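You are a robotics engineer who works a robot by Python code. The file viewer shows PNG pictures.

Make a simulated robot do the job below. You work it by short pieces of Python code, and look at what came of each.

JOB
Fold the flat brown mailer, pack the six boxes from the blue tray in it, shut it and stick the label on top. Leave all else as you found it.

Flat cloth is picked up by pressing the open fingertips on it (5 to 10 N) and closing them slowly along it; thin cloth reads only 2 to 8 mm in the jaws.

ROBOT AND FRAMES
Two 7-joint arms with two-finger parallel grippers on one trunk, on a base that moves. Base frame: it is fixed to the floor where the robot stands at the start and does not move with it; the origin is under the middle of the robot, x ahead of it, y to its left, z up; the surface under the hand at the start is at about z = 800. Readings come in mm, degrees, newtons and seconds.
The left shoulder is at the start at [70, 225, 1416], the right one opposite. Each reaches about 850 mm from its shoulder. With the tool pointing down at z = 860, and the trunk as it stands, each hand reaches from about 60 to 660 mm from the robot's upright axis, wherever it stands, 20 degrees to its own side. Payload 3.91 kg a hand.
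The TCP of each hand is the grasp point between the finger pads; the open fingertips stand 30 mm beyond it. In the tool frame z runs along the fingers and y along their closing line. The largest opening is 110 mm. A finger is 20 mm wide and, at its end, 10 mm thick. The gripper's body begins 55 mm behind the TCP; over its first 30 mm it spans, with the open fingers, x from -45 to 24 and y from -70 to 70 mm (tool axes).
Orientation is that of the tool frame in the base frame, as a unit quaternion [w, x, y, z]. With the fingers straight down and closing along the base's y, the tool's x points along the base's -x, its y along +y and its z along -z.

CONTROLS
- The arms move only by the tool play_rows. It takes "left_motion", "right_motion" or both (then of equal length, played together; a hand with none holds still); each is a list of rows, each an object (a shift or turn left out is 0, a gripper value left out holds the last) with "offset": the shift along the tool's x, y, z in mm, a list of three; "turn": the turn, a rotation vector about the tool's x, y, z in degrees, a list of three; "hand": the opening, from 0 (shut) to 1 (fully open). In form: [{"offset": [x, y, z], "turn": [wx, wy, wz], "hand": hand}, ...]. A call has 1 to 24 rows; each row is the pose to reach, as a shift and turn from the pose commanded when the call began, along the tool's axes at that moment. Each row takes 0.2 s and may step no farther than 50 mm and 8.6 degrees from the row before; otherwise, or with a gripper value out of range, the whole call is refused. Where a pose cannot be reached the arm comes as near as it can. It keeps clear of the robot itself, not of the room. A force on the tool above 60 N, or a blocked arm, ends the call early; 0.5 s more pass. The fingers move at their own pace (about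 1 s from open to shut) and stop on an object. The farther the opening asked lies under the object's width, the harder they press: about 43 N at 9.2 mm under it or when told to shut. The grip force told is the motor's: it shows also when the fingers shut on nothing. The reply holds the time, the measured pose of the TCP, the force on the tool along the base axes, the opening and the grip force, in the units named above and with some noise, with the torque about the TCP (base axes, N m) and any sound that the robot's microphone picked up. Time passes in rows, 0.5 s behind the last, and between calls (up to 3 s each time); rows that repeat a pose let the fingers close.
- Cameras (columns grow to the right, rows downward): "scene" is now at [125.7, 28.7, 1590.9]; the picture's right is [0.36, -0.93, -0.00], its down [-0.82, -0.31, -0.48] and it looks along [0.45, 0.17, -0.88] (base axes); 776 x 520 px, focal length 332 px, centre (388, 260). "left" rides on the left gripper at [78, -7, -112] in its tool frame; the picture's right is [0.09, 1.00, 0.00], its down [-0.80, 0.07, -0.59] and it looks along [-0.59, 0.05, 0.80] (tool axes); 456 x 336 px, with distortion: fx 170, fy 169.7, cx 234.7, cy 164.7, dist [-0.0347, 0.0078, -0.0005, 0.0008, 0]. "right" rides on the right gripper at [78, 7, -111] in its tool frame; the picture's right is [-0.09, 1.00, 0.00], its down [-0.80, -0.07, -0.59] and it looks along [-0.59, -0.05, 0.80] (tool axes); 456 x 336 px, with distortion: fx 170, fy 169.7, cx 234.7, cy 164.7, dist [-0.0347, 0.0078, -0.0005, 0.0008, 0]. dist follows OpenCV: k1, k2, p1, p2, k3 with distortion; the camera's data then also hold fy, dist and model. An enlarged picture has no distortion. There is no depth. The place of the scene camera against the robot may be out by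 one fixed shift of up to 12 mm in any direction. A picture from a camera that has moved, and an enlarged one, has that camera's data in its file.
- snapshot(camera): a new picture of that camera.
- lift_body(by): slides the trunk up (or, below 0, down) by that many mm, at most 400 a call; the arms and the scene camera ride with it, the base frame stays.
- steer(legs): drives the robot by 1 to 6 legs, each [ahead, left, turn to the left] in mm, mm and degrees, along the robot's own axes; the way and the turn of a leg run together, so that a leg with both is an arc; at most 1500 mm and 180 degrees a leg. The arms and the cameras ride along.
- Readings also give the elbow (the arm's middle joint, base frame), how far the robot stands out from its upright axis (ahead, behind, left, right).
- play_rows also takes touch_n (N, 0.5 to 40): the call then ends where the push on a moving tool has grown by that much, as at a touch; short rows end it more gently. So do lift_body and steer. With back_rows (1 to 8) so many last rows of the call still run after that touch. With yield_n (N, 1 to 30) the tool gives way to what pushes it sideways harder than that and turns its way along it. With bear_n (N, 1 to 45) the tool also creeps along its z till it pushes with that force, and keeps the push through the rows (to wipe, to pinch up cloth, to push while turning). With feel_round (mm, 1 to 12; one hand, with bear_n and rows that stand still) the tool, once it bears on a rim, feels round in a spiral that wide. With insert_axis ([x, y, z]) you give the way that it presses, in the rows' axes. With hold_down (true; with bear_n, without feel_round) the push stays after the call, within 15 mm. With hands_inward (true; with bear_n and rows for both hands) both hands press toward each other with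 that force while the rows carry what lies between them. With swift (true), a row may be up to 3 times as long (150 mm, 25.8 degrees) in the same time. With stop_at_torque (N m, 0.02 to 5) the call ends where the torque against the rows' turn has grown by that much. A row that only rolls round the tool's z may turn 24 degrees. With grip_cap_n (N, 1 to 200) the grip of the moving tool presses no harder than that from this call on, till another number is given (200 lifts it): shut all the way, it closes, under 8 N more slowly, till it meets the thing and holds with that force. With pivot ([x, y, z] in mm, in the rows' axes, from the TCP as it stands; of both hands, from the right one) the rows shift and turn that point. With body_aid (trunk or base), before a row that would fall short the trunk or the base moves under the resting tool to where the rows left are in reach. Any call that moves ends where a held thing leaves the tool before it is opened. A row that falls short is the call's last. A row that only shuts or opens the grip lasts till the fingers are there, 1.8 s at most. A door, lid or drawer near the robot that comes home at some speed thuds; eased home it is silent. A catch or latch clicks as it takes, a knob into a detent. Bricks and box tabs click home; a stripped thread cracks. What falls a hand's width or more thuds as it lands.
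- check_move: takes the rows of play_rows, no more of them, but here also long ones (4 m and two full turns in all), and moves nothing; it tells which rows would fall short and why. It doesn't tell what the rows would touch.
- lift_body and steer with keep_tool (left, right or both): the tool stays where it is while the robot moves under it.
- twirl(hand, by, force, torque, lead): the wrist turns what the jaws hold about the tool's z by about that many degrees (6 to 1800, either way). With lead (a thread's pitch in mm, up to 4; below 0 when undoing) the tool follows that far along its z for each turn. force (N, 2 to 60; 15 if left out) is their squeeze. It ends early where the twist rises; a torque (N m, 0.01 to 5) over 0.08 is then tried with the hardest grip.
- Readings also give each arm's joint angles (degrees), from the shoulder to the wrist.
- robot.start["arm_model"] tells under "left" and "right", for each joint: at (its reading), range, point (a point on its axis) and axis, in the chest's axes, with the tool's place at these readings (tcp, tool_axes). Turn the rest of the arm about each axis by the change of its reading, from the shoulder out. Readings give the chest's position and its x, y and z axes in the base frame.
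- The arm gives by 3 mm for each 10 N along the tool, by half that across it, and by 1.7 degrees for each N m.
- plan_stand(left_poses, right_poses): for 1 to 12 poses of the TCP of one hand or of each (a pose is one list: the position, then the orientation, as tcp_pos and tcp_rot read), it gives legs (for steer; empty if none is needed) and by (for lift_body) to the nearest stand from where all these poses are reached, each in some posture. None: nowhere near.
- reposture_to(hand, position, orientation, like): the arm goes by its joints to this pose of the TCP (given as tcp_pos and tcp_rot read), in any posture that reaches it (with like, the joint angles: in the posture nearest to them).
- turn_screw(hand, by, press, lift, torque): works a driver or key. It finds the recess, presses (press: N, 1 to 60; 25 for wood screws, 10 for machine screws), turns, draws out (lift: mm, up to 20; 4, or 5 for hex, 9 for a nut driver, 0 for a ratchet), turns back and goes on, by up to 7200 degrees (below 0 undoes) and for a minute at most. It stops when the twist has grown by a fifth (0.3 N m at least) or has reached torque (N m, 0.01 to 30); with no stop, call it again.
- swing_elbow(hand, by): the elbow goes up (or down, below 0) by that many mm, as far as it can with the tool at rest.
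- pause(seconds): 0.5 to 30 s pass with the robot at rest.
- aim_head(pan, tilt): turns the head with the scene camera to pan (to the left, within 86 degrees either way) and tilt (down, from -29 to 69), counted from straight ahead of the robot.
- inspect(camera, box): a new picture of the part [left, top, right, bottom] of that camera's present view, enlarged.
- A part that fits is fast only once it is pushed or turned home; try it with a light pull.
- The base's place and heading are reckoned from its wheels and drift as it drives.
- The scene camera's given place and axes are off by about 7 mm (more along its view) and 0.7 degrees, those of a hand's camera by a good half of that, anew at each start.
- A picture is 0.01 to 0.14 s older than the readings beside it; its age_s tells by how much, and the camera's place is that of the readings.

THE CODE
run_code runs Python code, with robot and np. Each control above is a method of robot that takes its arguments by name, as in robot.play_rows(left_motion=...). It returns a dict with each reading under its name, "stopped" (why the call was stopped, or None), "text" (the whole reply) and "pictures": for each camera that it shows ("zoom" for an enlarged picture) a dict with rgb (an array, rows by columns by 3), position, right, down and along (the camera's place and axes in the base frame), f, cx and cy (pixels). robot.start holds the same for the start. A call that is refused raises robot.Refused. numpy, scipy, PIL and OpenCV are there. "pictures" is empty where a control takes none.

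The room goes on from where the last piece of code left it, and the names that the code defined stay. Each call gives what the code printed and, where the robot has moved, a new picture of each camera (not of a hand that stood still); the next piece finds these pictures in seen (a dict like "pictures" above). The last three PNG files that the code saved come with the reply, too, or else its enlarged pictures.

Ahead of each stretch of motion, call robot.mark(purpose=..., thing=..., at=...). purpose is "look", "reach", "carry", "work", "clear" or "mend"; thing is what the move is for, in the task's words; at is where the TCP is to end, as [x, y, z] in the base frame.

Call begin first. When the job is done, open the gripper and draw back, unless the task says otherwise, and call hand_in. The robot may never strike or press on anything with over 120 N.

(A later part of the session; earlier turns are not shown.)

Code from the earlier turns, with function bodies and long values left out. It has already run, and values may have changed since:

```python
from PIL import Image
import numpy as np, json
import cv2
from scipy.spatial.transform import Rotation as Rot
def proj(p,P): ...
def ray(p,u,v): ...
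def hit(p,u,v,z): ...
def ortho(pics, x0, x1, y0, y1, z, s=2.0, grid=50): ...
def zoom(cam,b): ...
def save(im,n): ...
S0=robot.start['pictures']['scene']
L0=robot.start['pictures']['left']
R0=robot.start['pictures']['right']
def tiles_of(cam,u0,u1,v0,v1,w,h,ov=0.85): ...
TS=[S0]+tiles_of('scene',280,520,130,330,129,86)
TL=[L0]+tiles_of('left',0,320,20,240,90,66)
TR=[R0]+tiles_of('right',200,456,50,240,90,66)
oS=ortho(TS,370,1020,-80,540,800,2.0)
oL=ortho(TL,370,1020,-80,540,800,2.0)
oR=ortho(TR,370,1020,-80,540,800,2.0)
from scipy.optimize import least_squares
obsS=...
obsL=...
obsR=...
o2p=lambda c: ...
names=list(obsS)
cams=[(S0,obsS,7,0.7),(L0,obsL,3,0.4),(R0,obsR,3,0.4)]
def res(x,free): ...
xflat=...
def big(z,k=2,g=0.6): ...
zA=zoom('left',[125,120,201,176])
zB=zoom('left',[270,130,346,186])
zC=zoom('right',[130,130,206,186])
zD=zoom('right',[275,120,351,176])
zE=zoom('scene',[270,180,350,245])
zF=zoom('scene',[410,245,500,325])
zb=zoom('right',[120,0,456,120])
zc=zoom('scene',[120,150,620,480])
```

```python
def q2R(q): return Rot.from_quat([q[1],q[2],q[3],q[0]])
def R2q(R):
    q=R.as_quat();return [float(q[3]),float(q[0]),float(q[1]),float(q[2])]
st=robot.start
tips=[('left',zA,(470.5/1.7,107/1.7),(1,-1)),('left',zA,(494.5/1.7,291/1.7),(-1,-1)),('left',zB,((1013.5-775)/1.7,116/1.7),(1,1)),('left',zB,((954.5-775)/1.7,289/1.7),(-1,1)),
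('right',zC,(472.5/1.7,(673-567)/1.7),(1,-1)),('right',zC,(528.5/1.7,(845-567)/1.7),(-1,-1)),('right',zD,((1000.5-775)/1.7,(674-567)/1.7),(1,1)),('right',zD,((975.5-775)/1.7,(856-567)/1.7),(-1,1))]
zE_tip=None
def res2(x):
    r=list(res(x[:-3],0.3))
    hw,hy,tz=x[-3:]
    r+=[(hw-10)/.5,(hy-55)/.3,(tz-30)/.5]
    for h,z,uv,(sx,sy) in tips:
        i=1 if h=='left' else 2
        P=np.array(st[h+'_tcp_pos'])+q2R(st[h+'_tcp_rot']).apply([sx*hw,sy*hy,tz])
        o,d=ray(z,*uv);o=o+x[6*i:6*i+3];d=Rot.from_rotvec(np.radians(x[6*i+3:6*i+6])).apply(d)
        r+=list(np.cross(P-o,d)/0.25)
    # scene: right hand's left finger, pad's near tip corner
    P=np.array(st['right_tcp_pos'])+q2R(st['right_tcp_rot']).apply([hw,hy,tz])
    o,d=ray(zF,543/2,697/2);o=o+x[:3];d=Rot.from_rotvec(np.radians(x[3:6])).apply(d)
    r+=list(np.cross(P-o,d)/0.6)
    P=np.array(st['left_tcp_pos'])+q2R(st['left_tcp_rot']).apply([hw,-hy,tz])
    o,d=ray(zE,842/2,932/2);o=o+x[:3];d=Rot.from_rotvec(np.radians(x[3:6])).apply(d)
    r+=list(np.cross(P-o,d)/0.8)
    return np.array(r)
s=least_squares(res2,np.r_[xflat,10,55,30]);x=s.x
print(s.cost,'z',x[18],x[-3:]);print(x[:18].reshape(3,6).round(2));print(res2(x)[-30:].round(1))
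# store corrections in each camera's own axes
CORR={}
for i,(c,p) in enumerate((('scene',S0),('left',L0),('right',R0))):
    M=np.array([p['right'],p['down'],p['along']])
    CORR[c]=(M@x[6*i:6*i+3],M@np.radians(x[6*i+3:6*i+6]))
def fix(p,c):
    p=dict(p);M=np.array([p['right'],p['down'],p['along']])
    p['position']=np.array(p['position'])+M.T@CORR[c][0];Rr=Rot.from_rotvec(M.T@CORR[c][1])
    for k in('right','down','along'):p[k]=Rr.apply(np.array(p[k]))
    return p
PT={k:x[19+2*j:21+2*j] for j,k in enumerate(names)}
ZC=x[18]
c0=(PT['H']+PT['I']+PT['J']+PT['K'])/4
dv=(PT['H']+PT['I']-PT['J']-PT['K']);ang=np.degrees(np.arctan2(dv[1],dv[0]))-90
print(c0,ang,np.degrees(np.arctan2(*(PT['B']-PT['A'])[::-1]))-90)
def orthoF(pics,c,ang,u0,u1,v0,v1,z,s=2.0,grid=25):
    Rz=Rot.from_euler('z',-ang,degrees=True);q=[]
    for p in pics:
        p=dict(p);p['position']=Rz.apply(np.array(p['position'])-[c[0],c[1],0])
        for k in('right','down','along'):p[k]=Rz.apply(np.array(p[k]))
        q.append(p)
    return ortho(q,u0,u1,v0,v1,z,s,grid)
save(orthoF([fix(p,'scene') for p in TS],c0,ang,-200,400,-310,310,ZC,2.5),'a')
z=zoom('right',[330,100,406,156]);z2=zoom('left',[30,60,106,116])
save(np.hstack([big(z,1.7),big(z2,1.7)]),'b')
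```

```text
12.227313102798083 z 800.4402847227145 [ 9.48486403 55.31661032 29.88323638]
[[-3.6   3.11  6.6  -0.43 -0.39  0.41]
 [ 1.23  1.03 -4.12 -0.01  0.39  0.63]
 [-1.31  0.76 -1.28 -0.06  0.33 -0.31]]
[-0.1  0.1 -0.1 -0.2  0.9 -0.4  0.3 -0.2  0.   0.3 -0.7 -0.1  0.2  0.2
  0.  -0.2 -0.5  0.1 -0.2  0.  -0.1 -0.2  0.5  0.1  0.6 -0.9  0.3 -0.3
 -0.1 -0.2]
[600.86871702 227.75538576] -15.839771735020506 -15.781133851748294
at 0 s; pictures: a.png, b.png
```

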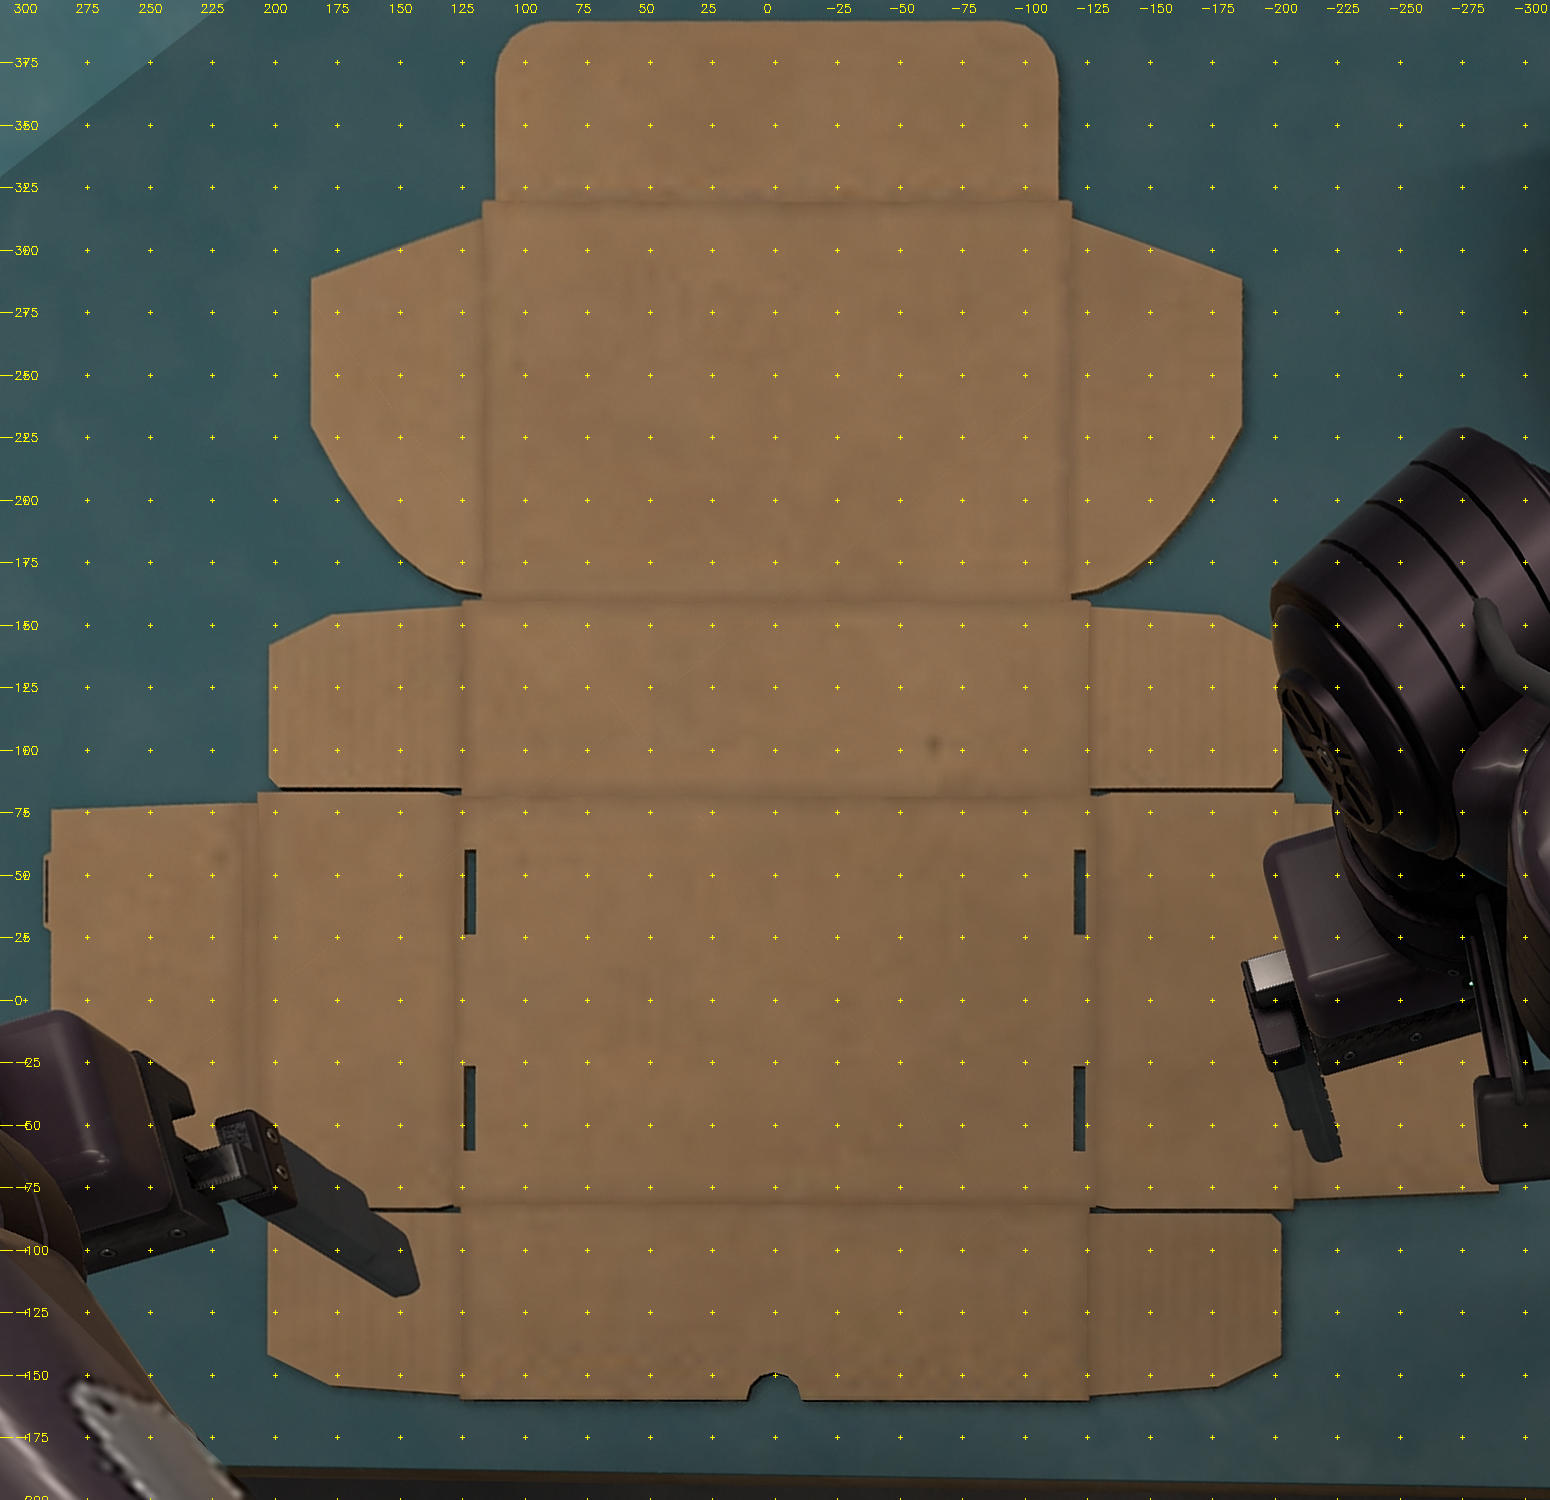

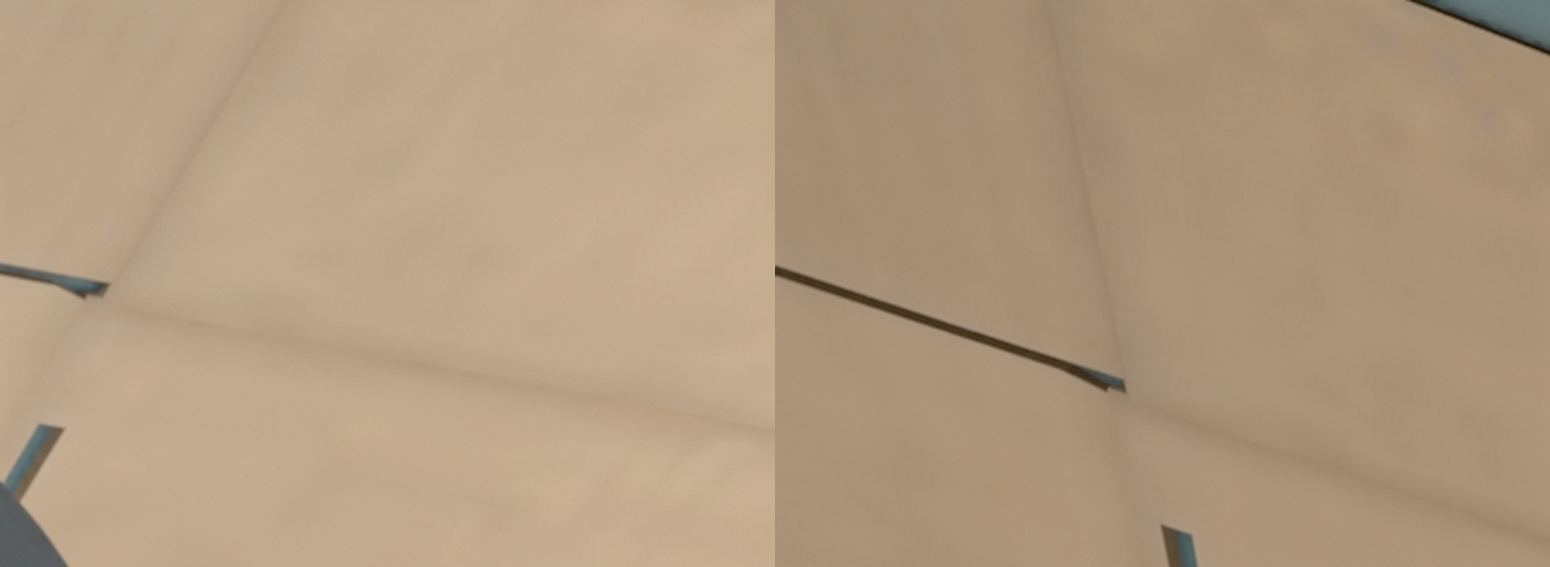

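```python
AM=robot.start['arm_model']
def rodr(a,t):
    a=np.asarray(a,float);a=a/np.linalg.norm(a);K=np.array([[0,-a[2],a[1]],[a[2],0,-a[0]],[-a[1],a[0],0]])
    return np.eye(3)+np.sin(t)*K+(1-np.cos(t))*K@K
def fk(h,q):
    m=AM[h];R=np.eye(3);t=np.zeros(3);pts=[];axs=[]
    for i in range(7):
        p=R@np.array(m['point'][i])+t;a=R@np.array(m['axis'][i]);pts.append(p);axs.append(a)
        Ri=rodr(a,np.radians(q[i]-m['at'][i]));R=Ri@R;t=Ri@(t-p)+p
    return R@np.array(m['tcp'])+t,R@np.array(m['tool_axes']).T,np.array(pts),np.array(axs)
def ik(h,P,Rm,q0,it=80,wc=0.02):
    # P,Rm in chest axes
    rg=np.array(AM[h]['range']);q=np.array(q0,float);mid=rg.mean(1);half=(rg[:,1]-rg[:,0])/2
    for k in range(it):
        p,R,pts,axs=fk(h,q)
        e=np.r_[(P-p)/200,Rot.from_matrix(Rm@R.T).as_rotvec()]
        J=np.vstack([np.cross(axs,p-pts).T/200,axs.T])
        s=(q-mid)/half;W=1/(1+3*s**8)
        Ji=(J*W).T@np.linalg.inv((J*W)@J.T+1e-3*np.eye(6))
        dq=Ji@e+(np.eye(7)-Ji@J)@(-wc*8*s**7*(k<it-10))
        n=np.abs(dq).max()
        if n>0.25:dq*=0.25/n
        q=np.clip(q+np.degrees(dq),rg[:,0]+2,rg[:,1]-2)
        if n<2e-4:break
    p,R,pts,axs=fk(h,q)
    return q,np.linalg.norm(P-p),np.degrees(Rot.from_matrix(Rm@R.T).magnitude())
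Rx=lambda a:Rot.from_euler('x',a,degrees=True).as_matrix()
Ry=lambda a:Rot.from_euler('y',a,degrees=True).as_matrix()
Rz=lambda a:Rot.from_euler('z',a,degrees=True).as_matrix()
DOWN=np.diag([-1.,1,-1])
# Ry(-a): fingers point away from the robot; Rx(-a): fingers point to the right (body leans left)
def tipTCP(pt,Rm,w,side=0,dx=0):
    return np.asarray(pt,float)-Rm@np.array([dx,side*w/2,30.])
Q0={'left':robot.start['left_joint angles'],'right':robot.start['right_joint angles']}
def test(h,poses,D,zc,vc=0,q=None):
    q=Q0[h] if q is None else q;out=[]
    for P,Rm in poses:
        Pc=np.array([P[0]+D-4,P[1]-vc,P[2]+801-zc]);q,ep,er=ik(h,Pc,Rm,q)
        out.append((q.round(0).astype(int).tolist(),round(ep,1),round(er,1),(fk(h,q)[2][3]+[4-D,vc,zc-801]).round(0).tolist()))
    return out
def lidpose(th,lam,follow=1.0,v=186,s=160):
    Rm=Ry(-th*follow)@Rx(-lam)@DOWN
    pt=np.array([81.5,v,0])+Ry(-th)@np.array([s,0,0])
    return tipTCP(pt,Rm,40,1),Rm
for D,zc in((450,1416),(450,1300),(430,1300),(430,1250),(450,1220)):
    print(D,zc)
    for o in test('left',[lidpose(0,8),lidpose(6,45),lidpose(15,60),lidpose(50,60),lidpose(90,60),lidpose(120,60)],D,zc):print('  ',o)
```

```text
450 1416
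   ([55, -3, 8, 4, -1, -54, -2], np.float64(64.7), np.float64(4.4), [-124.0, 212.0, 459.0])
   ([53, 6, 61, 4, 5, -66, -42], np.float64(73.9), np.float64(5.6), [-138.0, 273.0, 445.0])
   ([52, 10, 75, 4, 4, -72, -56], np.float64(70.0), np.float64(7.4), [-147.0, 293.0, 439.0])
   ([53, -2, 91, 28, 34, -85, -122], np.float64(0.0), np.float64(0.0), [-141.0, 232.0, 434.0])
   ([52, -17, 120, 63, -13, -113, -132], np.float64(5.3), np.float64(1.6), [-157.0, 154.0, 427.0])
   ([41, -5, 135, 43, -26, -113, -154], np.float64(43.1), np.float64(13.0), [-195.0, 212.0, 380.0])
450 1300
   ([63, -3, 8, 4, 0, -66, -1], np.float64(17.5), np.float64(1.3), [-103.0, 212.0, 384.0])
   ([56, 2, 51, 16, -10, -79, -22], np.float64(26.3), np.float64(1.4), [-126.0, 250.0, 342.0])
   ([58, 2, 71, 18, 11, -86, -55], np.float64(23.4), np.float64(2.9), [-124.0, 255.0, 345.0])
   ([52, -16, 68, 59, 54, -108, -125], np.float64(0.0), np.float64(0.0), [-145.0, 157.0, 326.0])
   ([69, -21, 126, 90, -18, -113, -122], np.float64(83.0), np.float64(18.9), [-117.0, 131.0, 387.0])
   ([58, -19, 129, 83, -9, -113, -164], np.float64(98.4), np.float64(29.7), [-141.0, 141.0, 338.0])
430 1300
   ([60, -3, 8, 8, 0, -68, -1], np.float64(1.7), np.float64(0.4), [-90.0, 211.0, 370.0])
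   ([56, 1, 53, 17, 0, -80, -32], np.float64(8.7), np.float64(1.1), [-106.0, 247.0, 342.0])
   ([58, 11, 70, 4, 0, -81, -46], np.float64(7.9), np.float64(1.3), [-108.0, 297.0, 354.0])
   ([31, 42, -32, 65, -56, 29, 55], np.float64(0.0), np.float64(0.0), [-225.0, 415.0, 312.0])
   ([-5, 49, -17, 92, -29, 42, 28], np.float64(0.0), np.float64(0.0), [-360.0, 448.0, 299.0])
   ([-11, 49, -26, 85, -18, 65, -3], np.float64(0.0), np.float64(0.0), [-380.0, 443.0, 295.0])
430 1250
   ([51, -5, 7, 33, 1, -84, -2], np.float64(0.0), np.float64(0.0), [-114.0, 201.0, 279.0])
   ([55, 1, 51, 23, -25, -86, -6], np.float64(0.0), np.float64(0.0), [-106.0, 246.0, 291.0])
   ([56, 4, 70, 19, -32, -91, -15], np.float64(0.0), np.float64(0.0), [-109.0, 265.0, 290.0])
   ([67, -21, 109, 76, -47, -113, -46], np.float64(45.2), np.float64(7.2), [-98.0, 134.0, 334.0])
   ([77, -21, 130, 103, -21, -113, -119], np.float64(122.6), np.float64(29.1), [-85.0, 130.0, 375.0])
   ([64, -21, 130, 98, -8, -113, -163], np.float64(135.2), np.float64(40.1), [-110.0, 130.0, 312.0])
450 1220
   ([59, -4, 7, 24, -1, -83, 1], np.float64(0.0), np.float64(0.0), [-114.0, 205.0, 283.0])
   ([61, 2, 51, 20, -12, -87, -15], np.float64(0.0), np.float64(0.0), [-113.0, 247.0, 284.0])
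   ([60, 4, 69, 19, -22, -92, -21], np.float64(0.0), np.float64(0.0), [-118.0, 262.0, 278.0])
   ([69, -21, 106, 75, -47, -113, -43], np.float64(41.2), np.float64(6.4), [-113.0, 134.0, 315.0])
   ([82, -21, 130, 104, -24, -113, -114], np.float64(124.1), np.float64(28.9), [-99.0, 130.0, 368.0])
   ([69, -21, 130, 101, -8, -113, -159], np.float64(141.6), np.float64(41.1), [-119.0, 130.0, 305.0])
at 0 s; pictures: none, as the robot has not moved
```

```python
def fw(th,lean=8,v=90,w=40):
    # left hand, camera to the left, tool y along +u ; outer finger = -y
    Rm=Ry(-lean)@Rz(-90)@DOWN
    pt=np.array([-81.5-78.5*np.cos(np.radians(th)),v,78.5*np.sin(np.radians(th))])
    return tipTCP(pt,Rm,w,-1),Rm
def sw(th,L,u=0,v0=128,lean=8,pitch=0,w=40):
    Rm=Ry(-pitch)@Rx(-lean)@DOWN
    pt=np.array([u,v0+L*np.cos(np.radians(th)),L*np.sin(np.radians(th))])
    return tipTCP(pt,Rm,w,1),Rm
hold=(tipTCP([-5,-65,3],Ry(-10)@DOWN,90),Ry(-10)@DOWN)
for D,zc in((480,1416),(450,1416),(420,1416),(450,1360)):
    print(D,zc)
    print('  hold',test('right',[hold],D,zc))
    for o in test('left',[fw(0),fw(60),fw(120)],D,zc):print('  fw',o)
    for o in test('left',[sw(0,77,120,126),sw(90,77,120,126)],D,zc):print('  ear',o)
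    for o in test('left',[sw(0,161),sw(15,161,lean=40,pitch=15),sw(45,150,lean=30,pitch=15),sw(90,140)],D,zc):print('  side',o)
```

```text
480 1416
  hold [([9, 3, -30, 70, -6, -68, 36], np.float64(0.0), np.float64(0.0), [-346.0, -232.0, 322.0])]
  fw ([-10, 16, -35, 94, -6, -70, -46], np.float64(0.0), np.float64(0.0), [-446.0, 297.0, 326.0])
  fw ([-9, 11, -27, 101, -15, -81, -46], np.float64(0.0), np.float64(0.0), [-438.0, 274.0, 321.0])
  fw ([3, 5, -22, 88, -21, -81, -46], np.float64(0.0), np.float64(0.0), [-373.0, 244.0, 318.0])
  ear ([47, -2, 9, 11, 0, -58, -5], np.float64(0.4), np.float64(0.1), [-176.0, 217.0, 427.0])
  ear ([35, -6, -1, 44, -20, -78, 23], np.float64(0.0), np.float64(0.0), [-222.0, 193.0, 383.0])
  side ([11, -3, 19, 66, -5, -78, -13], np.float64(0.0), np.float64(0.0), [-334.0, 213.0, 325.0])
  side ([28, -7, 75, 55, -63, -92, -7], np.float64(0.0), np.float64(0.0), [-265.0, 208.0, 353.0])
  side ([26, -21, 69, 81, -77, -97, 13], np.float64(23.9), np.float64(2.3), [-276.0, 134.0, 362.0])
  side ([7, -10, -2, 91, -12, -98, 16], np.float64(0.0), np.float64(0.0), [-356.0, 170.0, 325.0])
450 1416
  hold [([4, 5, -32, 76, -3, -69, 35], np.float64(0.0), np.float64(0.0), [-342.0, -241.0, 317.0])]
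  fw ([-13, 20, -38, 98, -3, -69, -45], np.float64(0.0), np.float64(0.0), [-431.0, 312.0, 333.0])
  fw ([-13, 15, -30, 106, -12, -80, -46], np.float64(0.0), np.float64(0.0), [-427.0, 291.0, 326.0])
  fw ([-2, 7, -24, 93, -18, -81, -48], np.float64(0.0), np.float64(0.0), [-370.0, 253.0, 317.0])
  ear ([31, -3, 7, 38, -6, -69, 1], np.float64(0.0), np.float64(0.0), [-208.0, 212.0, 370.0])
  ear ([27, -6, -1, 55, -24, -81, 27], np.float64(0.0), np.float64(0.0), [-225.0, 194.0, 360.0])
  side ([5, -5, 20, 73, -8, -80, -11], np.float64(0.0), np.float64(0.0), [-333.0, 206.0, 319.0])
  side ([28, -11, 83, 63, -64, -97, -11], np.float64(0.0), np.float64(0.0), [-237.0, 183.0, 355.0])
  side ([31, -21, 82, 89, -81, -104, 7], np.float64(87.0), np.float64(8.4), [-230.0, 135.0, 371.0])
  side ([1, -9, -6, 98, -3, -99, 9], np.float64(0.0), np.float64(0.0), [-356.0, 177.0, 320.0])
420 1416
  hold [([-1, 7, -34, 82, 0, -69, 34], np.float64(0.0), np.float64(0.0), [-336.0, -252.0, 316.0])]
  fw ([-16, 23, -42, 101, 1, -68, -44], np.float64(0.0), np.float64(0.0), [-413.0, 328.0, 341.0])
  fw ([-16, 19, -33, 110, -8, -80, -45], np.float64(0.0), np.float64(0.0), [-413.0, 309.0, 335.0])
  fw ([-6, 9, -26, 99, -14, -81, -49], np.float64(0.0), np.float64(0.0), [-365.0, 264.0, 318.0])
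  ear ([22, -3, 7, 50, -8, -73, 3], np.float64(0.0), np.float64(0.0), [-217.0, 209.0, 347.0])
  ear ([20, -7, -1, 65, -23, -85, 26], np.float64(0.0), np.float64(0.0), [-229.0, 189.0, 343.0])
  side ([0, -6, 21, 79, -12, -80, -9], np.float64(0.0), np.float64(0.0), [-332.0, 200.0, 317.0])
  side ([29, -15, 89, 70, -63, -102, -18], np.float64(0.1), np.float64(0.0), [-207.0, 163.0, 359.0])
  side ([38, -21, 96, 96, -82, -109, -1], np.float64(134.0), np.float64(13.7), [-175.0, 135.0, 388.0])
  side ([-5, -7, -9, 104, 2, -99, 6], np.float64(0.0), np.float64(0.0), [-355.0, 184.0, 318.0])
450 1360
  hold [([2, 5, -30, 88, 0, -78, 31], np.float64(0.0), np.float64(0.0), [-354.0, -243.0, 260.0])]
  fw ([-16, 21, -35, 108, -10, -77, -40], np.float64(0.0), np.float64(0.0), [-441.0, 320.0, 281.0])
  fw ([-15, 12, -26, 115, -15, -89, -47], np.float64(0.0), np.float64(0.0), [-437.0, 276.0, 269.0])
  fw ([-3, 4, -21, 103, -13, -91, -55], np.float64(0.0), np.float64(0.0), [-379.0, 239.0, 259.0])
  ear ([26, -5, 7, 55, -3, -81, -1], np.float64(0.0), np.float64(0.0), [-231.0, 201.0, 300.0])
  ear ([25, -9, -1, 67, -7, -92, 11], np.float64(0.0), np.float64(0.0), [-238.0, 174.0, 299.0])
  side ([4, -7, 17, 85, 8, -89, -25], np.float64(0.0), np.float64(0.0), [-341.0, 193.0, 263.0])
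  side ([20, -15, 48, 81, 47, -108, -94], np.float64(0.0), np.float64(0.0), [-266.0, 158.0, 289.0])
  side ([7, -16, 21, 101, 60, -108, -82], np.float64(0.0), np.float64(0.0), [-327.0, 147.0, 274.0])
  side ([4, -4, -13, 104, 15, -108, 0], np.float64(0.0), np.float64(0.0), [-340.0, 196.0, 263.0])
at 0 s; pictures: none, as the robot has not moved
```

```python
D=450
a=np.radians(ang);goal=c0-D*np.array([np.cos(a),np.sin(a)]);d=goal-[1.5,0.1]
V=np.array([[np.sin(a),-(1-np.cos(a))],[1-np.cos(a),np.sin(a)]])/a
leg=np.linalg.solve(V,d);print(goal,leg)
robot.mark(purpose='reach',thing='flat brown mailer',at=[float(goal[0]+441*np.cos(a)+28*np.sin(a)),float(goal[1]+441*np.sin(a)-28*np.cos(a)),934.])
r=robot.steer(legs=[[float(leg[0]),float(leg[1]),float(ang)]]);print(r['text'])
r=robot.aim_head(pan=0,tilt=64);print(r['text']);LAST=r
```

```text
[167.95577546 350.58203203] [116.94780552 371.25582602]
clock: 3.3
left_tcp_pos: [723.6, 612.3, 966.8]
left_tcp_rot: [-0.001, 0.138, 0.99, -0.001]
left_contact_force: [0.1, -0.9, -0.5]
left_torque: [-0.01, 0.03, 0.01]
left_gripper_width: 110.2
left_grip_force: 0.0
left_joint angles: [9.0, 4.8, 20.8, 88.8, 8.5, -98.8, -29.7]
left_elbow: [367.0, 568.5, 1125.0]
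right_tcp_pos: [584.7, 206.4, 935.0]
right_tcp_rot: [-0.001, 0.136, 0.991, -0.001]
right_contact_force: [-0.3, 0.2, 0.2]
right_torque: [0.02, -0.01, 0.0]
right_gripper_width: 110.0
right_grip_force: 0.1
right_joint angles: [6.4, -3.2, -28.4, 86.8, 2.9, -93.9, 25.6]
right_elbow: [226.7, 131.3, 1119.9]
trunk travel left (down, up): [-911.0, 29.0]
robot x, y, heading: [164.2, 357.9, -15.7]
stands out: [519.0, 265.0, 468.0, 283.0]
chest position: [170.6, 356.9, 1415.9]
chest axes: [[0.9625, -0.2714, -0.0033], [0.2714, 0.9625, -0.0015], [0.0036, 0.0006, 1.0]]
head pan, tilt: [20.8, 60.9]
clock: 4.5
left_tcp_pos: [723.5, 611.9, 966.8]
left_tcp_rot: [-0.001, 0.138, 0.99, -0.001]
left_contact_force: [0.3, -0.4, -0.7]
left_torque: [0.01, 0.03, 0.01]
left_gripper_width: 110.2
left_grip_force: 0.2
left_joint angles: [9.0, 4.8, 20.9, 88.7, 8.5, -98.8, -29.7]
left_elbow: [367.0, 568.5, 1125.0]
right_tcp_pos: [584.5, 206.0, 934.9]
right_tcp_rot: [-0.001, 0.137, 0.991, -0.001]
right_contact_force: [-0.3, 0.1, 0.3]
right_torque: [0.0, -0.01, 0.0]
right_gripper_width: 110.0
right_grip_force: 0.1
right_joint angles: [6.4, -3.2, -28.4, 86.8, 2.9, -93.9, 25.6]
right_elbow: [226.7, 131.3, 1119.9]
trunk travel left (down, up): [-911.0, 29.0]
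robot x, y, heading: [164.2, 357.9, -15.8]
stands out: [519.0, 265.0, 468.0, 283.0]
chest position: [170.4, 356.5, 1415.9]
chest axes: [[0.9624, -0.2715, -0.0032], [0.2715, 0.9624, -0.0012], [0.0034, 0.0003, 1.0]]
head pan, tilt: [-0.1, 64.0]
at 5 s; pictures: scene, right, left
```

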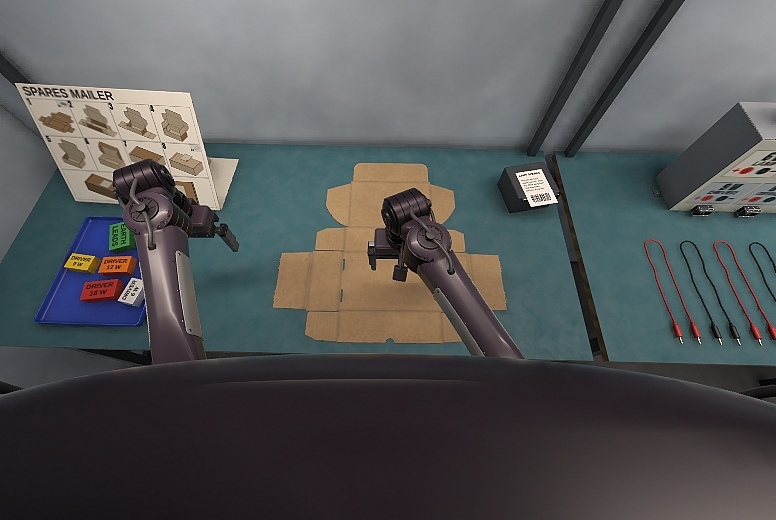

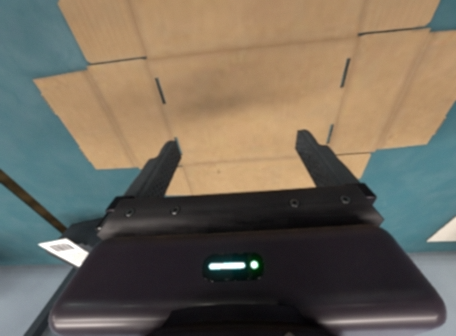

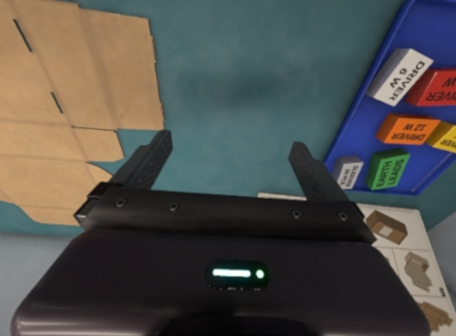

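```python
BOX=dict(c=np.array(c0),a=ang,z=ZC)   # z = card top (flat)
def b2w(p):
    return np.asarray(p,float)@Rz(BOX['a']).T+np.array([BOX['c'][0],BOX['c'][1],BOX['z']])
def w2b(p):
    return (np.asarray(p,float)-np.array([BOX['c'][0],BOX['c'][1],BOX['z']]))@Rz(BOX['a'])
TH=3.0
def hinge(pt,ax,deg):
    pt=np.array([pt[0],pt[1],-TH/2]);R=rodr(ax,np.radians(deg));T=np.eye(4);T[:3,:3]=R;T[:3,3]=pt-R@pt;return T
ANG=dict(F=0,B=0,lid=0,tuck=0,dL=0,dR=0,eFL=0,eFR=0,eBL=0,eBR=0,oL=0,oR=0,sL=0,sR=0,iL=0,iR=0)
def frames(A):
    T={'base':np.eye(4)}
    T['F']=hinge((-81.5,0),(0,1,0),A['F']);T['B']=hinge((81.5,0),(0,-1,0),A['B'])
    T['lid']=T['B']@hinge((160,0),(0,-1,0),A['lid']);T['tuck']=T['lid']@hinge((319.5,0),(0,-1,0),A['tuck'])
    for n,s in(('L',1),('R',-1)):
        T['d'+n]=T['lid']@hinge((0,s*117.5),(s,0,0),A['d'+n])
        T['eF'+n]=T['F']@hinge((0,s*125.7),(s,0,0),A['eF'+n]);T['eB'+n]=T['B']@hinge((0,s*125.7),(s,0,0),A['eB'+n])
        T['o'+n]=hinge((0,s*128.5),(s,0,0),A['o'+n]);T['s'+n]=T['o'+n]@hinge((0,s*207),(s,0,0),A['s'+n]);T['i'+n]=T['s'+n]@hinge((0,s*213.5),(s,0,0),A['i'+n])
    return T
POLY={'base':[(-81.5,-128.5),(81.5,-128.5),(81.5,128.5),(-81.5,128.5)],'F':[(-81.5,-125.7),(-160,-125.7),(-160,-11),(-149,0),(-160,11),(-160,125.7),(-81.5,125.7)],
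'B':[(81.5,-125.7),(160,-125.7),(160,125.7),(81.5,125.7)],'lid':[(160,-117.5),(319.5,-117.5),(319.5,117.5),(160,117.5)],
'tuck':[(319.5,-112.5),(370,-112.5),(385,-107),(392,-92),(392,92),(385,107),(370,112.5),(319.5,112.5)]}
for n,s in(('L',1),('R',-1)):
    POLY['d'+n]=[(u,s*v) for u,v in[(162,117.5),(164,128),(171,142),(186,158),(207,174),(230,186.3),(289,186.3),(313,117.5)]]
    e=[(85,125.7),(85,199),(89,202.7),(142,202.7),(154.5,177),(158,125.7)]
    POLY['eB'+n]=[(u,s*v) for u,v in e];POLY['eF'+n]=[(-u,s*v) for u,v in e]
    POLY['o'+n]=[(u,s*v) for u,v in[(-83,128.5),(83,128.5),(83,207),(-83,207)]]
    POLY['s'+n]=[(u,s*v) for u,v in[(-79,207),(79,207),(79,213.5),(-79,213.5)]]
    POLY['i'+n]=[(u,s*v) for u,v in[(-79,213.5),(79,213.5),(76.5,289.5),(59,289.5),(58,292.5),(29,292.5),(28,289.5),(-28,289.5),(-29,292.5),(-58,292.5),(-59,289.5),(-76.5,289.5)]]
SLOTS=[[(a*26.5,s*119.7),(a*60,s*119.7),(a*60,s*124.4),(a*26.5,s*124.4)] for a in(1,-1) for s in(1,-1)]
def ppt(name,p,A=None,z=0):
    T=frames(A or ANG)[name];p=np.atleast_2d(np.array(p,float))
    if p.shape[1]==2:p=np.c_[p,np.full(len(p),z)]
    return p@T[:3,:3].T+T[:3,3]
def overlay(p,A=None,k=2,g=0.7,only=None,zs=(0,),col=(0,255,0)):
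    im=np.ascontiguousarray(big(p,k,g));A=A or ANG
    for z in zs:
        polys=[ppt(n,P,A,z) for n,P in POLY.items() if only is None or n in only]+[ppt('base',s,A,0) for s in SLOTS]
        for P in polys:
            for a,b in zip(P,np.roll(P,-1,0)):
                W=b2w(a+np.linspace(0,1,12)[:,None]*(b-a))
                ok=((W-p['position'])@p['along'])>20
                if ok.sum()<2:continue
                uv=proj(p,W[ok])*k
                if np.abs(uv).max()>2e4:continue
                cv2.polylines(im,[np.round((uv-.5)*8).astype(np.int32)],False,col,1,cv2.LINE_AA,3)
    return im
def Z(cam,b): return fix(zoom(cam,b),cam)
def snap(cam): return fix(robot.snapshot(camera=cam)['pictures'][cam],cam)
def Zat(cam,Pb,w):
    p=snap(cam);u,v=proj(p,b2w(Pb));H,W=p['rgb'].shape[:2];h=w*H/W
    u=np.clip(u-w/2,0,W-w);v=np.clip(v-h/2,0,H-h)
    return Z(cam,[u,v,u+w,v+h])
zs=Z('scene',[265,170,525,350]);save(overlay(zs),'a')
TR1=[fix(p,'right') for p in tiles_of('right',20,456,0,200,114,84)]
TL1=[fix(p,'left') for p in tiles_of('left',0,190,0,240,114,84)]
save(orthoF(TR1,BOX['c'],BOX['a'],-170,170,-310,310,BOX['z'],2.5),'b')
save(orthoF(TL1,BOX['c'],BOX['a'],-170,170,-310,310,BOX['z'],2.5),'c')
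KEEP=dict(trayL=Z('left',[320,10,456,210]),trayL1=Z('left',[350,40,456,130]),trayL2=Z('left',[325,105,440,200]),trayS=Z('scene',[30,210,190,330]),labS=Z('scene',[480,145,600,225]),labR=Z('right',[20,215,120,290]))
```

```text
at 5 s; pictures: a.png, b.png, c.png
```

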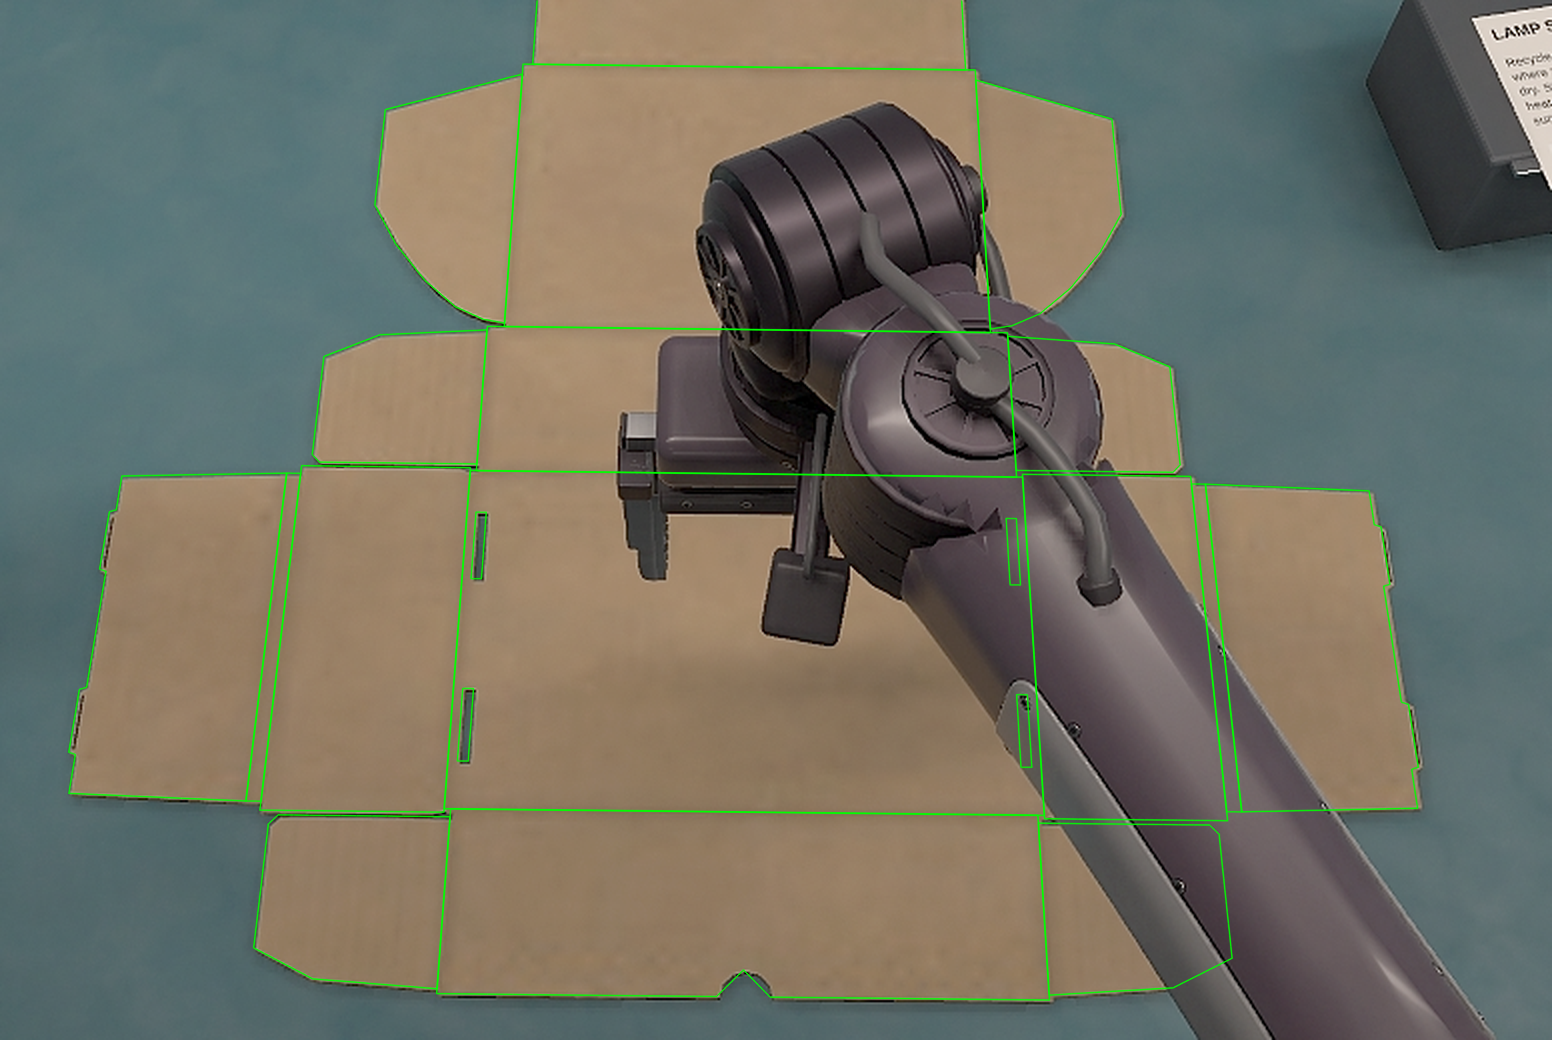

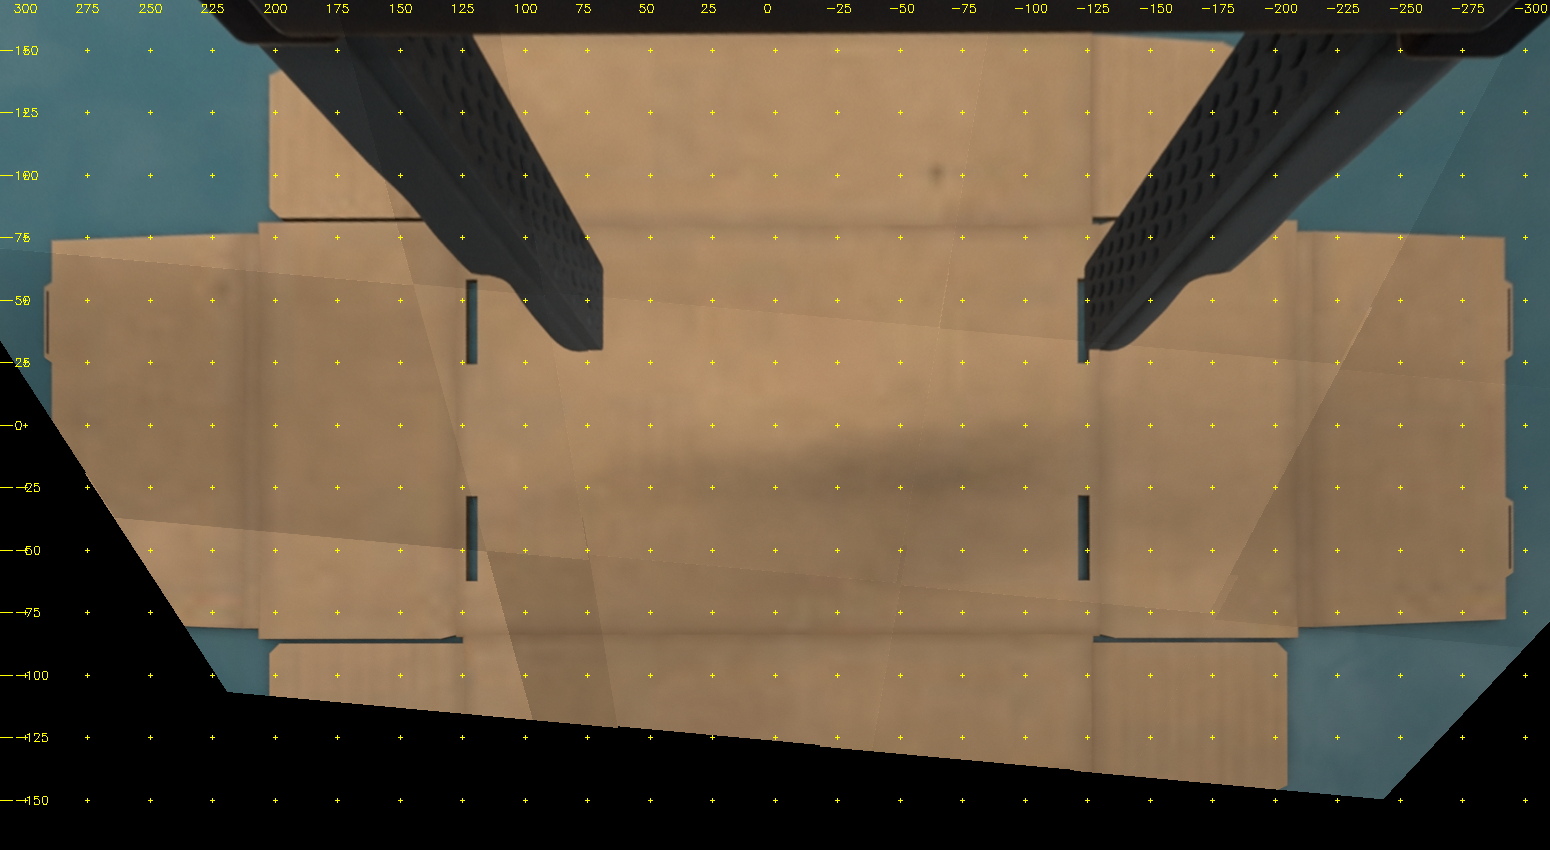

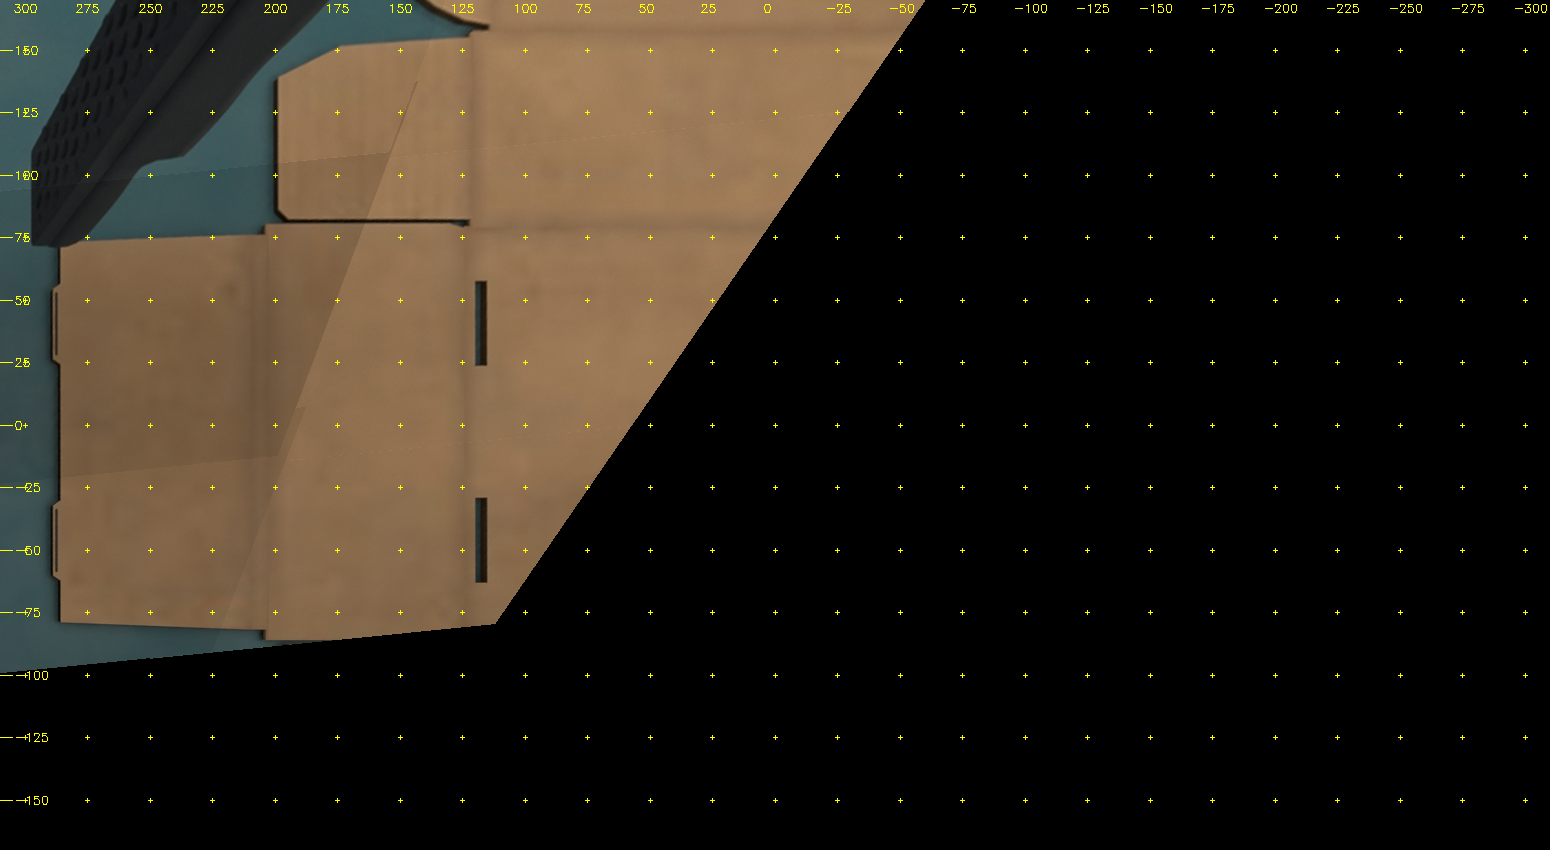

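```python
from scipy.spatial.transform import Slerp
from scipy.interpolate import PchipInterpolator
BOX['c']=b2w([-1.5,-0.7,0])[:2];BOX['z']=801.5
CMD={};WID={'left':110.,'right':110.}
def meas(h,r=None):
    r=r or LAST;return np.array(r[h+'_tcp_pos'],float),q2R(r[h+'_tcp_rot']).as_matrix()
def sync(h):CMD[h]=meas(h)
sync('left');sync('right')
def cur(h):  # commanded pose in box frame
    P,R=CMD[h];return w2b(P),Rz(-BOX['a'])@R,WID[h]
def mb(h):
    P,R=meas(h);return w2b(P),Rz(-BOX['a'])@R
def tip(h,side=0,dx=0,m=True):
    P,R=mb(h) if m else cur(h)[:2];w=LAST[h+'_gripper_width'] if m else WID[h]
    return P+R@np.array([dx,side*w/2,30.])
def Fb(h,r=None): return Rz(-BOX['a'])@np.array((r or LAST)[h+'_contact_force'])
def Tb(h,r=None): return Rz(-BOX['a'])@np.array((r or LAST)[h+'_torque'])
def W_(pt,R,w,side=0,dx=0): return (tipTCP(pt,R,w,side,dx),R,w)
def dense(wps,n=400,smooth=True):
    P=np.array([w[0] for w in wps],float);Rr=Rot.from_matrix(np.array([w[1] for w in wps]));Wd=np.array([w[2] for w in wps],float)
    d=np.linalg.norm(np.diff(P,axis=0),axis=1)+np.degrees((Rr[:-1].inv()*Rr[1:]).magnitude())*2+np.abs(np.diff(Wd))*.3+1e-3
    s=np.r_[0,np.cumsum(d)];t=np.linspace(0,s[-1],n);t[-1]=s[-1]
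    Pd=PchipInterpolator(s,P)(t) if smooth and len(wps)>2 else np.stack([np.interp(t,s,P[:,i]) for i in range(3)],1)
    return Pd,Slerp(s,Rr)(t),np.interp(t,s,Wd)
def path(h,wps,mm=40,deg=7.5,n=None,smooth=True,ease=True,start=None,dw=22):
    Pd,Rd,Wd=dense([start or cur(h)]+list(wps),smooth=smooth)
    c=np.maximum.reduce([np.linalg.norm(np.diff(Pd,axis=0),axis=1)/mm,np.degrees((Rd[:-1].inv()*Rd[1:]).magnitude())/deg,np.abs(np.diff(Wd))/dw])+1e-9
    s=np.r_[0,np.cumsum(c)]
    N=n or max(1,int(np.ceil(s[-1]+(1 if ease and s[-1]>1.5 else 0))))
    w=np.ones(N)
    if ease and N>2:w[0]=w[-1]=.5
    t=np.cumsum(w)/w.sum()*s[-1];t[-1]=s[-1]
    Rs=Slerp(s,Rd)(t).as_matrix()
    return [(np.array([np.interp(x,s,Pd[:,i]) for i in range(3)]),Rs[k],float(np.interp(x,s,Wd))) for k,x in enumerate(t)]
def rows_of(h,poses):
    P0,R0=CMD[h];out=[]
    for P,R,w in poses:
        Pw=b2w(P);Rw=Rz(BOX['a'])@R
        out.append({'offset':[float(v) for v in R0.T@(Pw-P0)],'turn':[float(v) for v in np.degrees(Rot.from_matrix(R0.T@Rw).as_rotvec())],'hand':float(np.clip(w/110,0,1))})
    return out
def state():
    for h in('left','right'):
        P,R=mb(h);Pc,Rc,_=cur(h)
        print(h,'tcp',P.round(1),'tip',tip(h).round(1),'dev',(P-Pc).round(1),np.degrees(Rot.from_matrix(R@Rc.T).as_rotvec()).round(1),'w',LAST[h+'_gripper_width'],'g',LAST[h+'_grip_force'],'F',Fb(h).round(1),'T',Tb(h).round(2),'q',np.round(LAST[h+'_joint angles']).astype(int).tolist())
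KNOWN=('clock','left_','right_','trunk travel','robot x','stands out','chest ','head pan')
def extra(r):
    t=[l for l in r['text'].split('\n') if not l.startswith(KNOWN)]
    if t:print('  >>',' | '.join(t))
def play(L=None,R=None,quiet=False,**kw):
    global LAST
    n=max(len(L or []),len(R or []))
    if L:L=list(L)+[L[-1]]*(n-len(L))
    if R:R=list(R)+[R[-1]]*(n-len(R))
    k=int(np.ceil(n/24));m=int(np.ceil(n/k))
    for i in range(0,n,m):
        a={}
        if L:a['left_motion']=rows_of('left',L[i:i+m])
        if R:a['right_motion']=rows_of('right',R[i:i+m])
        r=robot.play_rows(**a,**kw);LAST=r;extra(r)
        for h,ps in(('left',L),('right',R)):
            if not ps:continue
            p=ps[i:i+m][-1];WID[h]=p[2]
            if r['stopped'] or 'bear_n' in kw or 'yield_n' in kw:
                sync(h)
                if r['stopped']:WID[h]=p[2] if all(abs(q[2]-p[2])<1e-6 for q in ps[i:i+m]) else r[h+'_gripper_width']
            else:CMD[h]=(b2w(p[0]),Rz(BOX['a'])@p[1])
        if r['stopped']:print('STOPPED',r['stopped']);break
    if not quiet:state()
    return r
def check(L=None,R=None):
    n=max(len(L or []),len(R or []));a={}
    idx=np.unique(np.round(np.linspace(0,n-1,min(n,24))).astype(int))
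    if L:L=list(L)+[L[-1]]*(n-len(L));a['left_motion']=rows_of('left',[L[i] for i in idx])
    if R:R=list(R)+[R[-1]]*(n-len(R));a['right_motion']=rows_of('right',[R[i] for i in idx])
    print('check',n,'rows:',robot.check_move(**a)['text'])
def mark(p,t,pose):
    P=pose[0] if isinstance(pose,tuple) else pose
    robot.mark(purpose=p,thing=t,at=[float(v) for v in b2w(P).round(1)])
def both(wl,wr,**kw):
    n=max(len(path('left',wl,**kw)),len(path('right',wr,**kw)))
    return path('left',wl,n=n,**kw),path('right',wr,n=n,**kw)
RH=Ry(-5)@DOWN
RF=Ry(-5)@Rz(-90)@DOWN
wr=[W_([10,-65,8],RH,90)]
wl=[W_([-120,160,75],Ry(-4)@Rz(-65)@DOWN,70),W_([-167,70,12],RF,60,-1)]
Lp,Rp=both(wl,wr)
check(Lp,Rp);print(cur('left'),cur('right'))
```

```text
check 14 rows: every row is in reach
(array([ 14.62327732, 403.73014256, 165.3       ]), array([[-9.99998395e-01,  5.44867468e-04, -1.70669083e-03],
       [ 5.48718872e-04,  9.99997302e-01, -2.25699540e-03],
       [ 1.70545646e-03, -2.25792827e-03, -9.99995997e-01]]), 110.0) (array([ -8.30908525, -24.69711702, 133.4       ]), array([[-0.99999709, -0.00171113, -0.00170269],
       [-0.00170729,  0.999996  , -0.00225699],
       [ 0.00170655, -0.00225408, -0.999996  ]]), 110.0)
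at 5 s; pictures: scene
```

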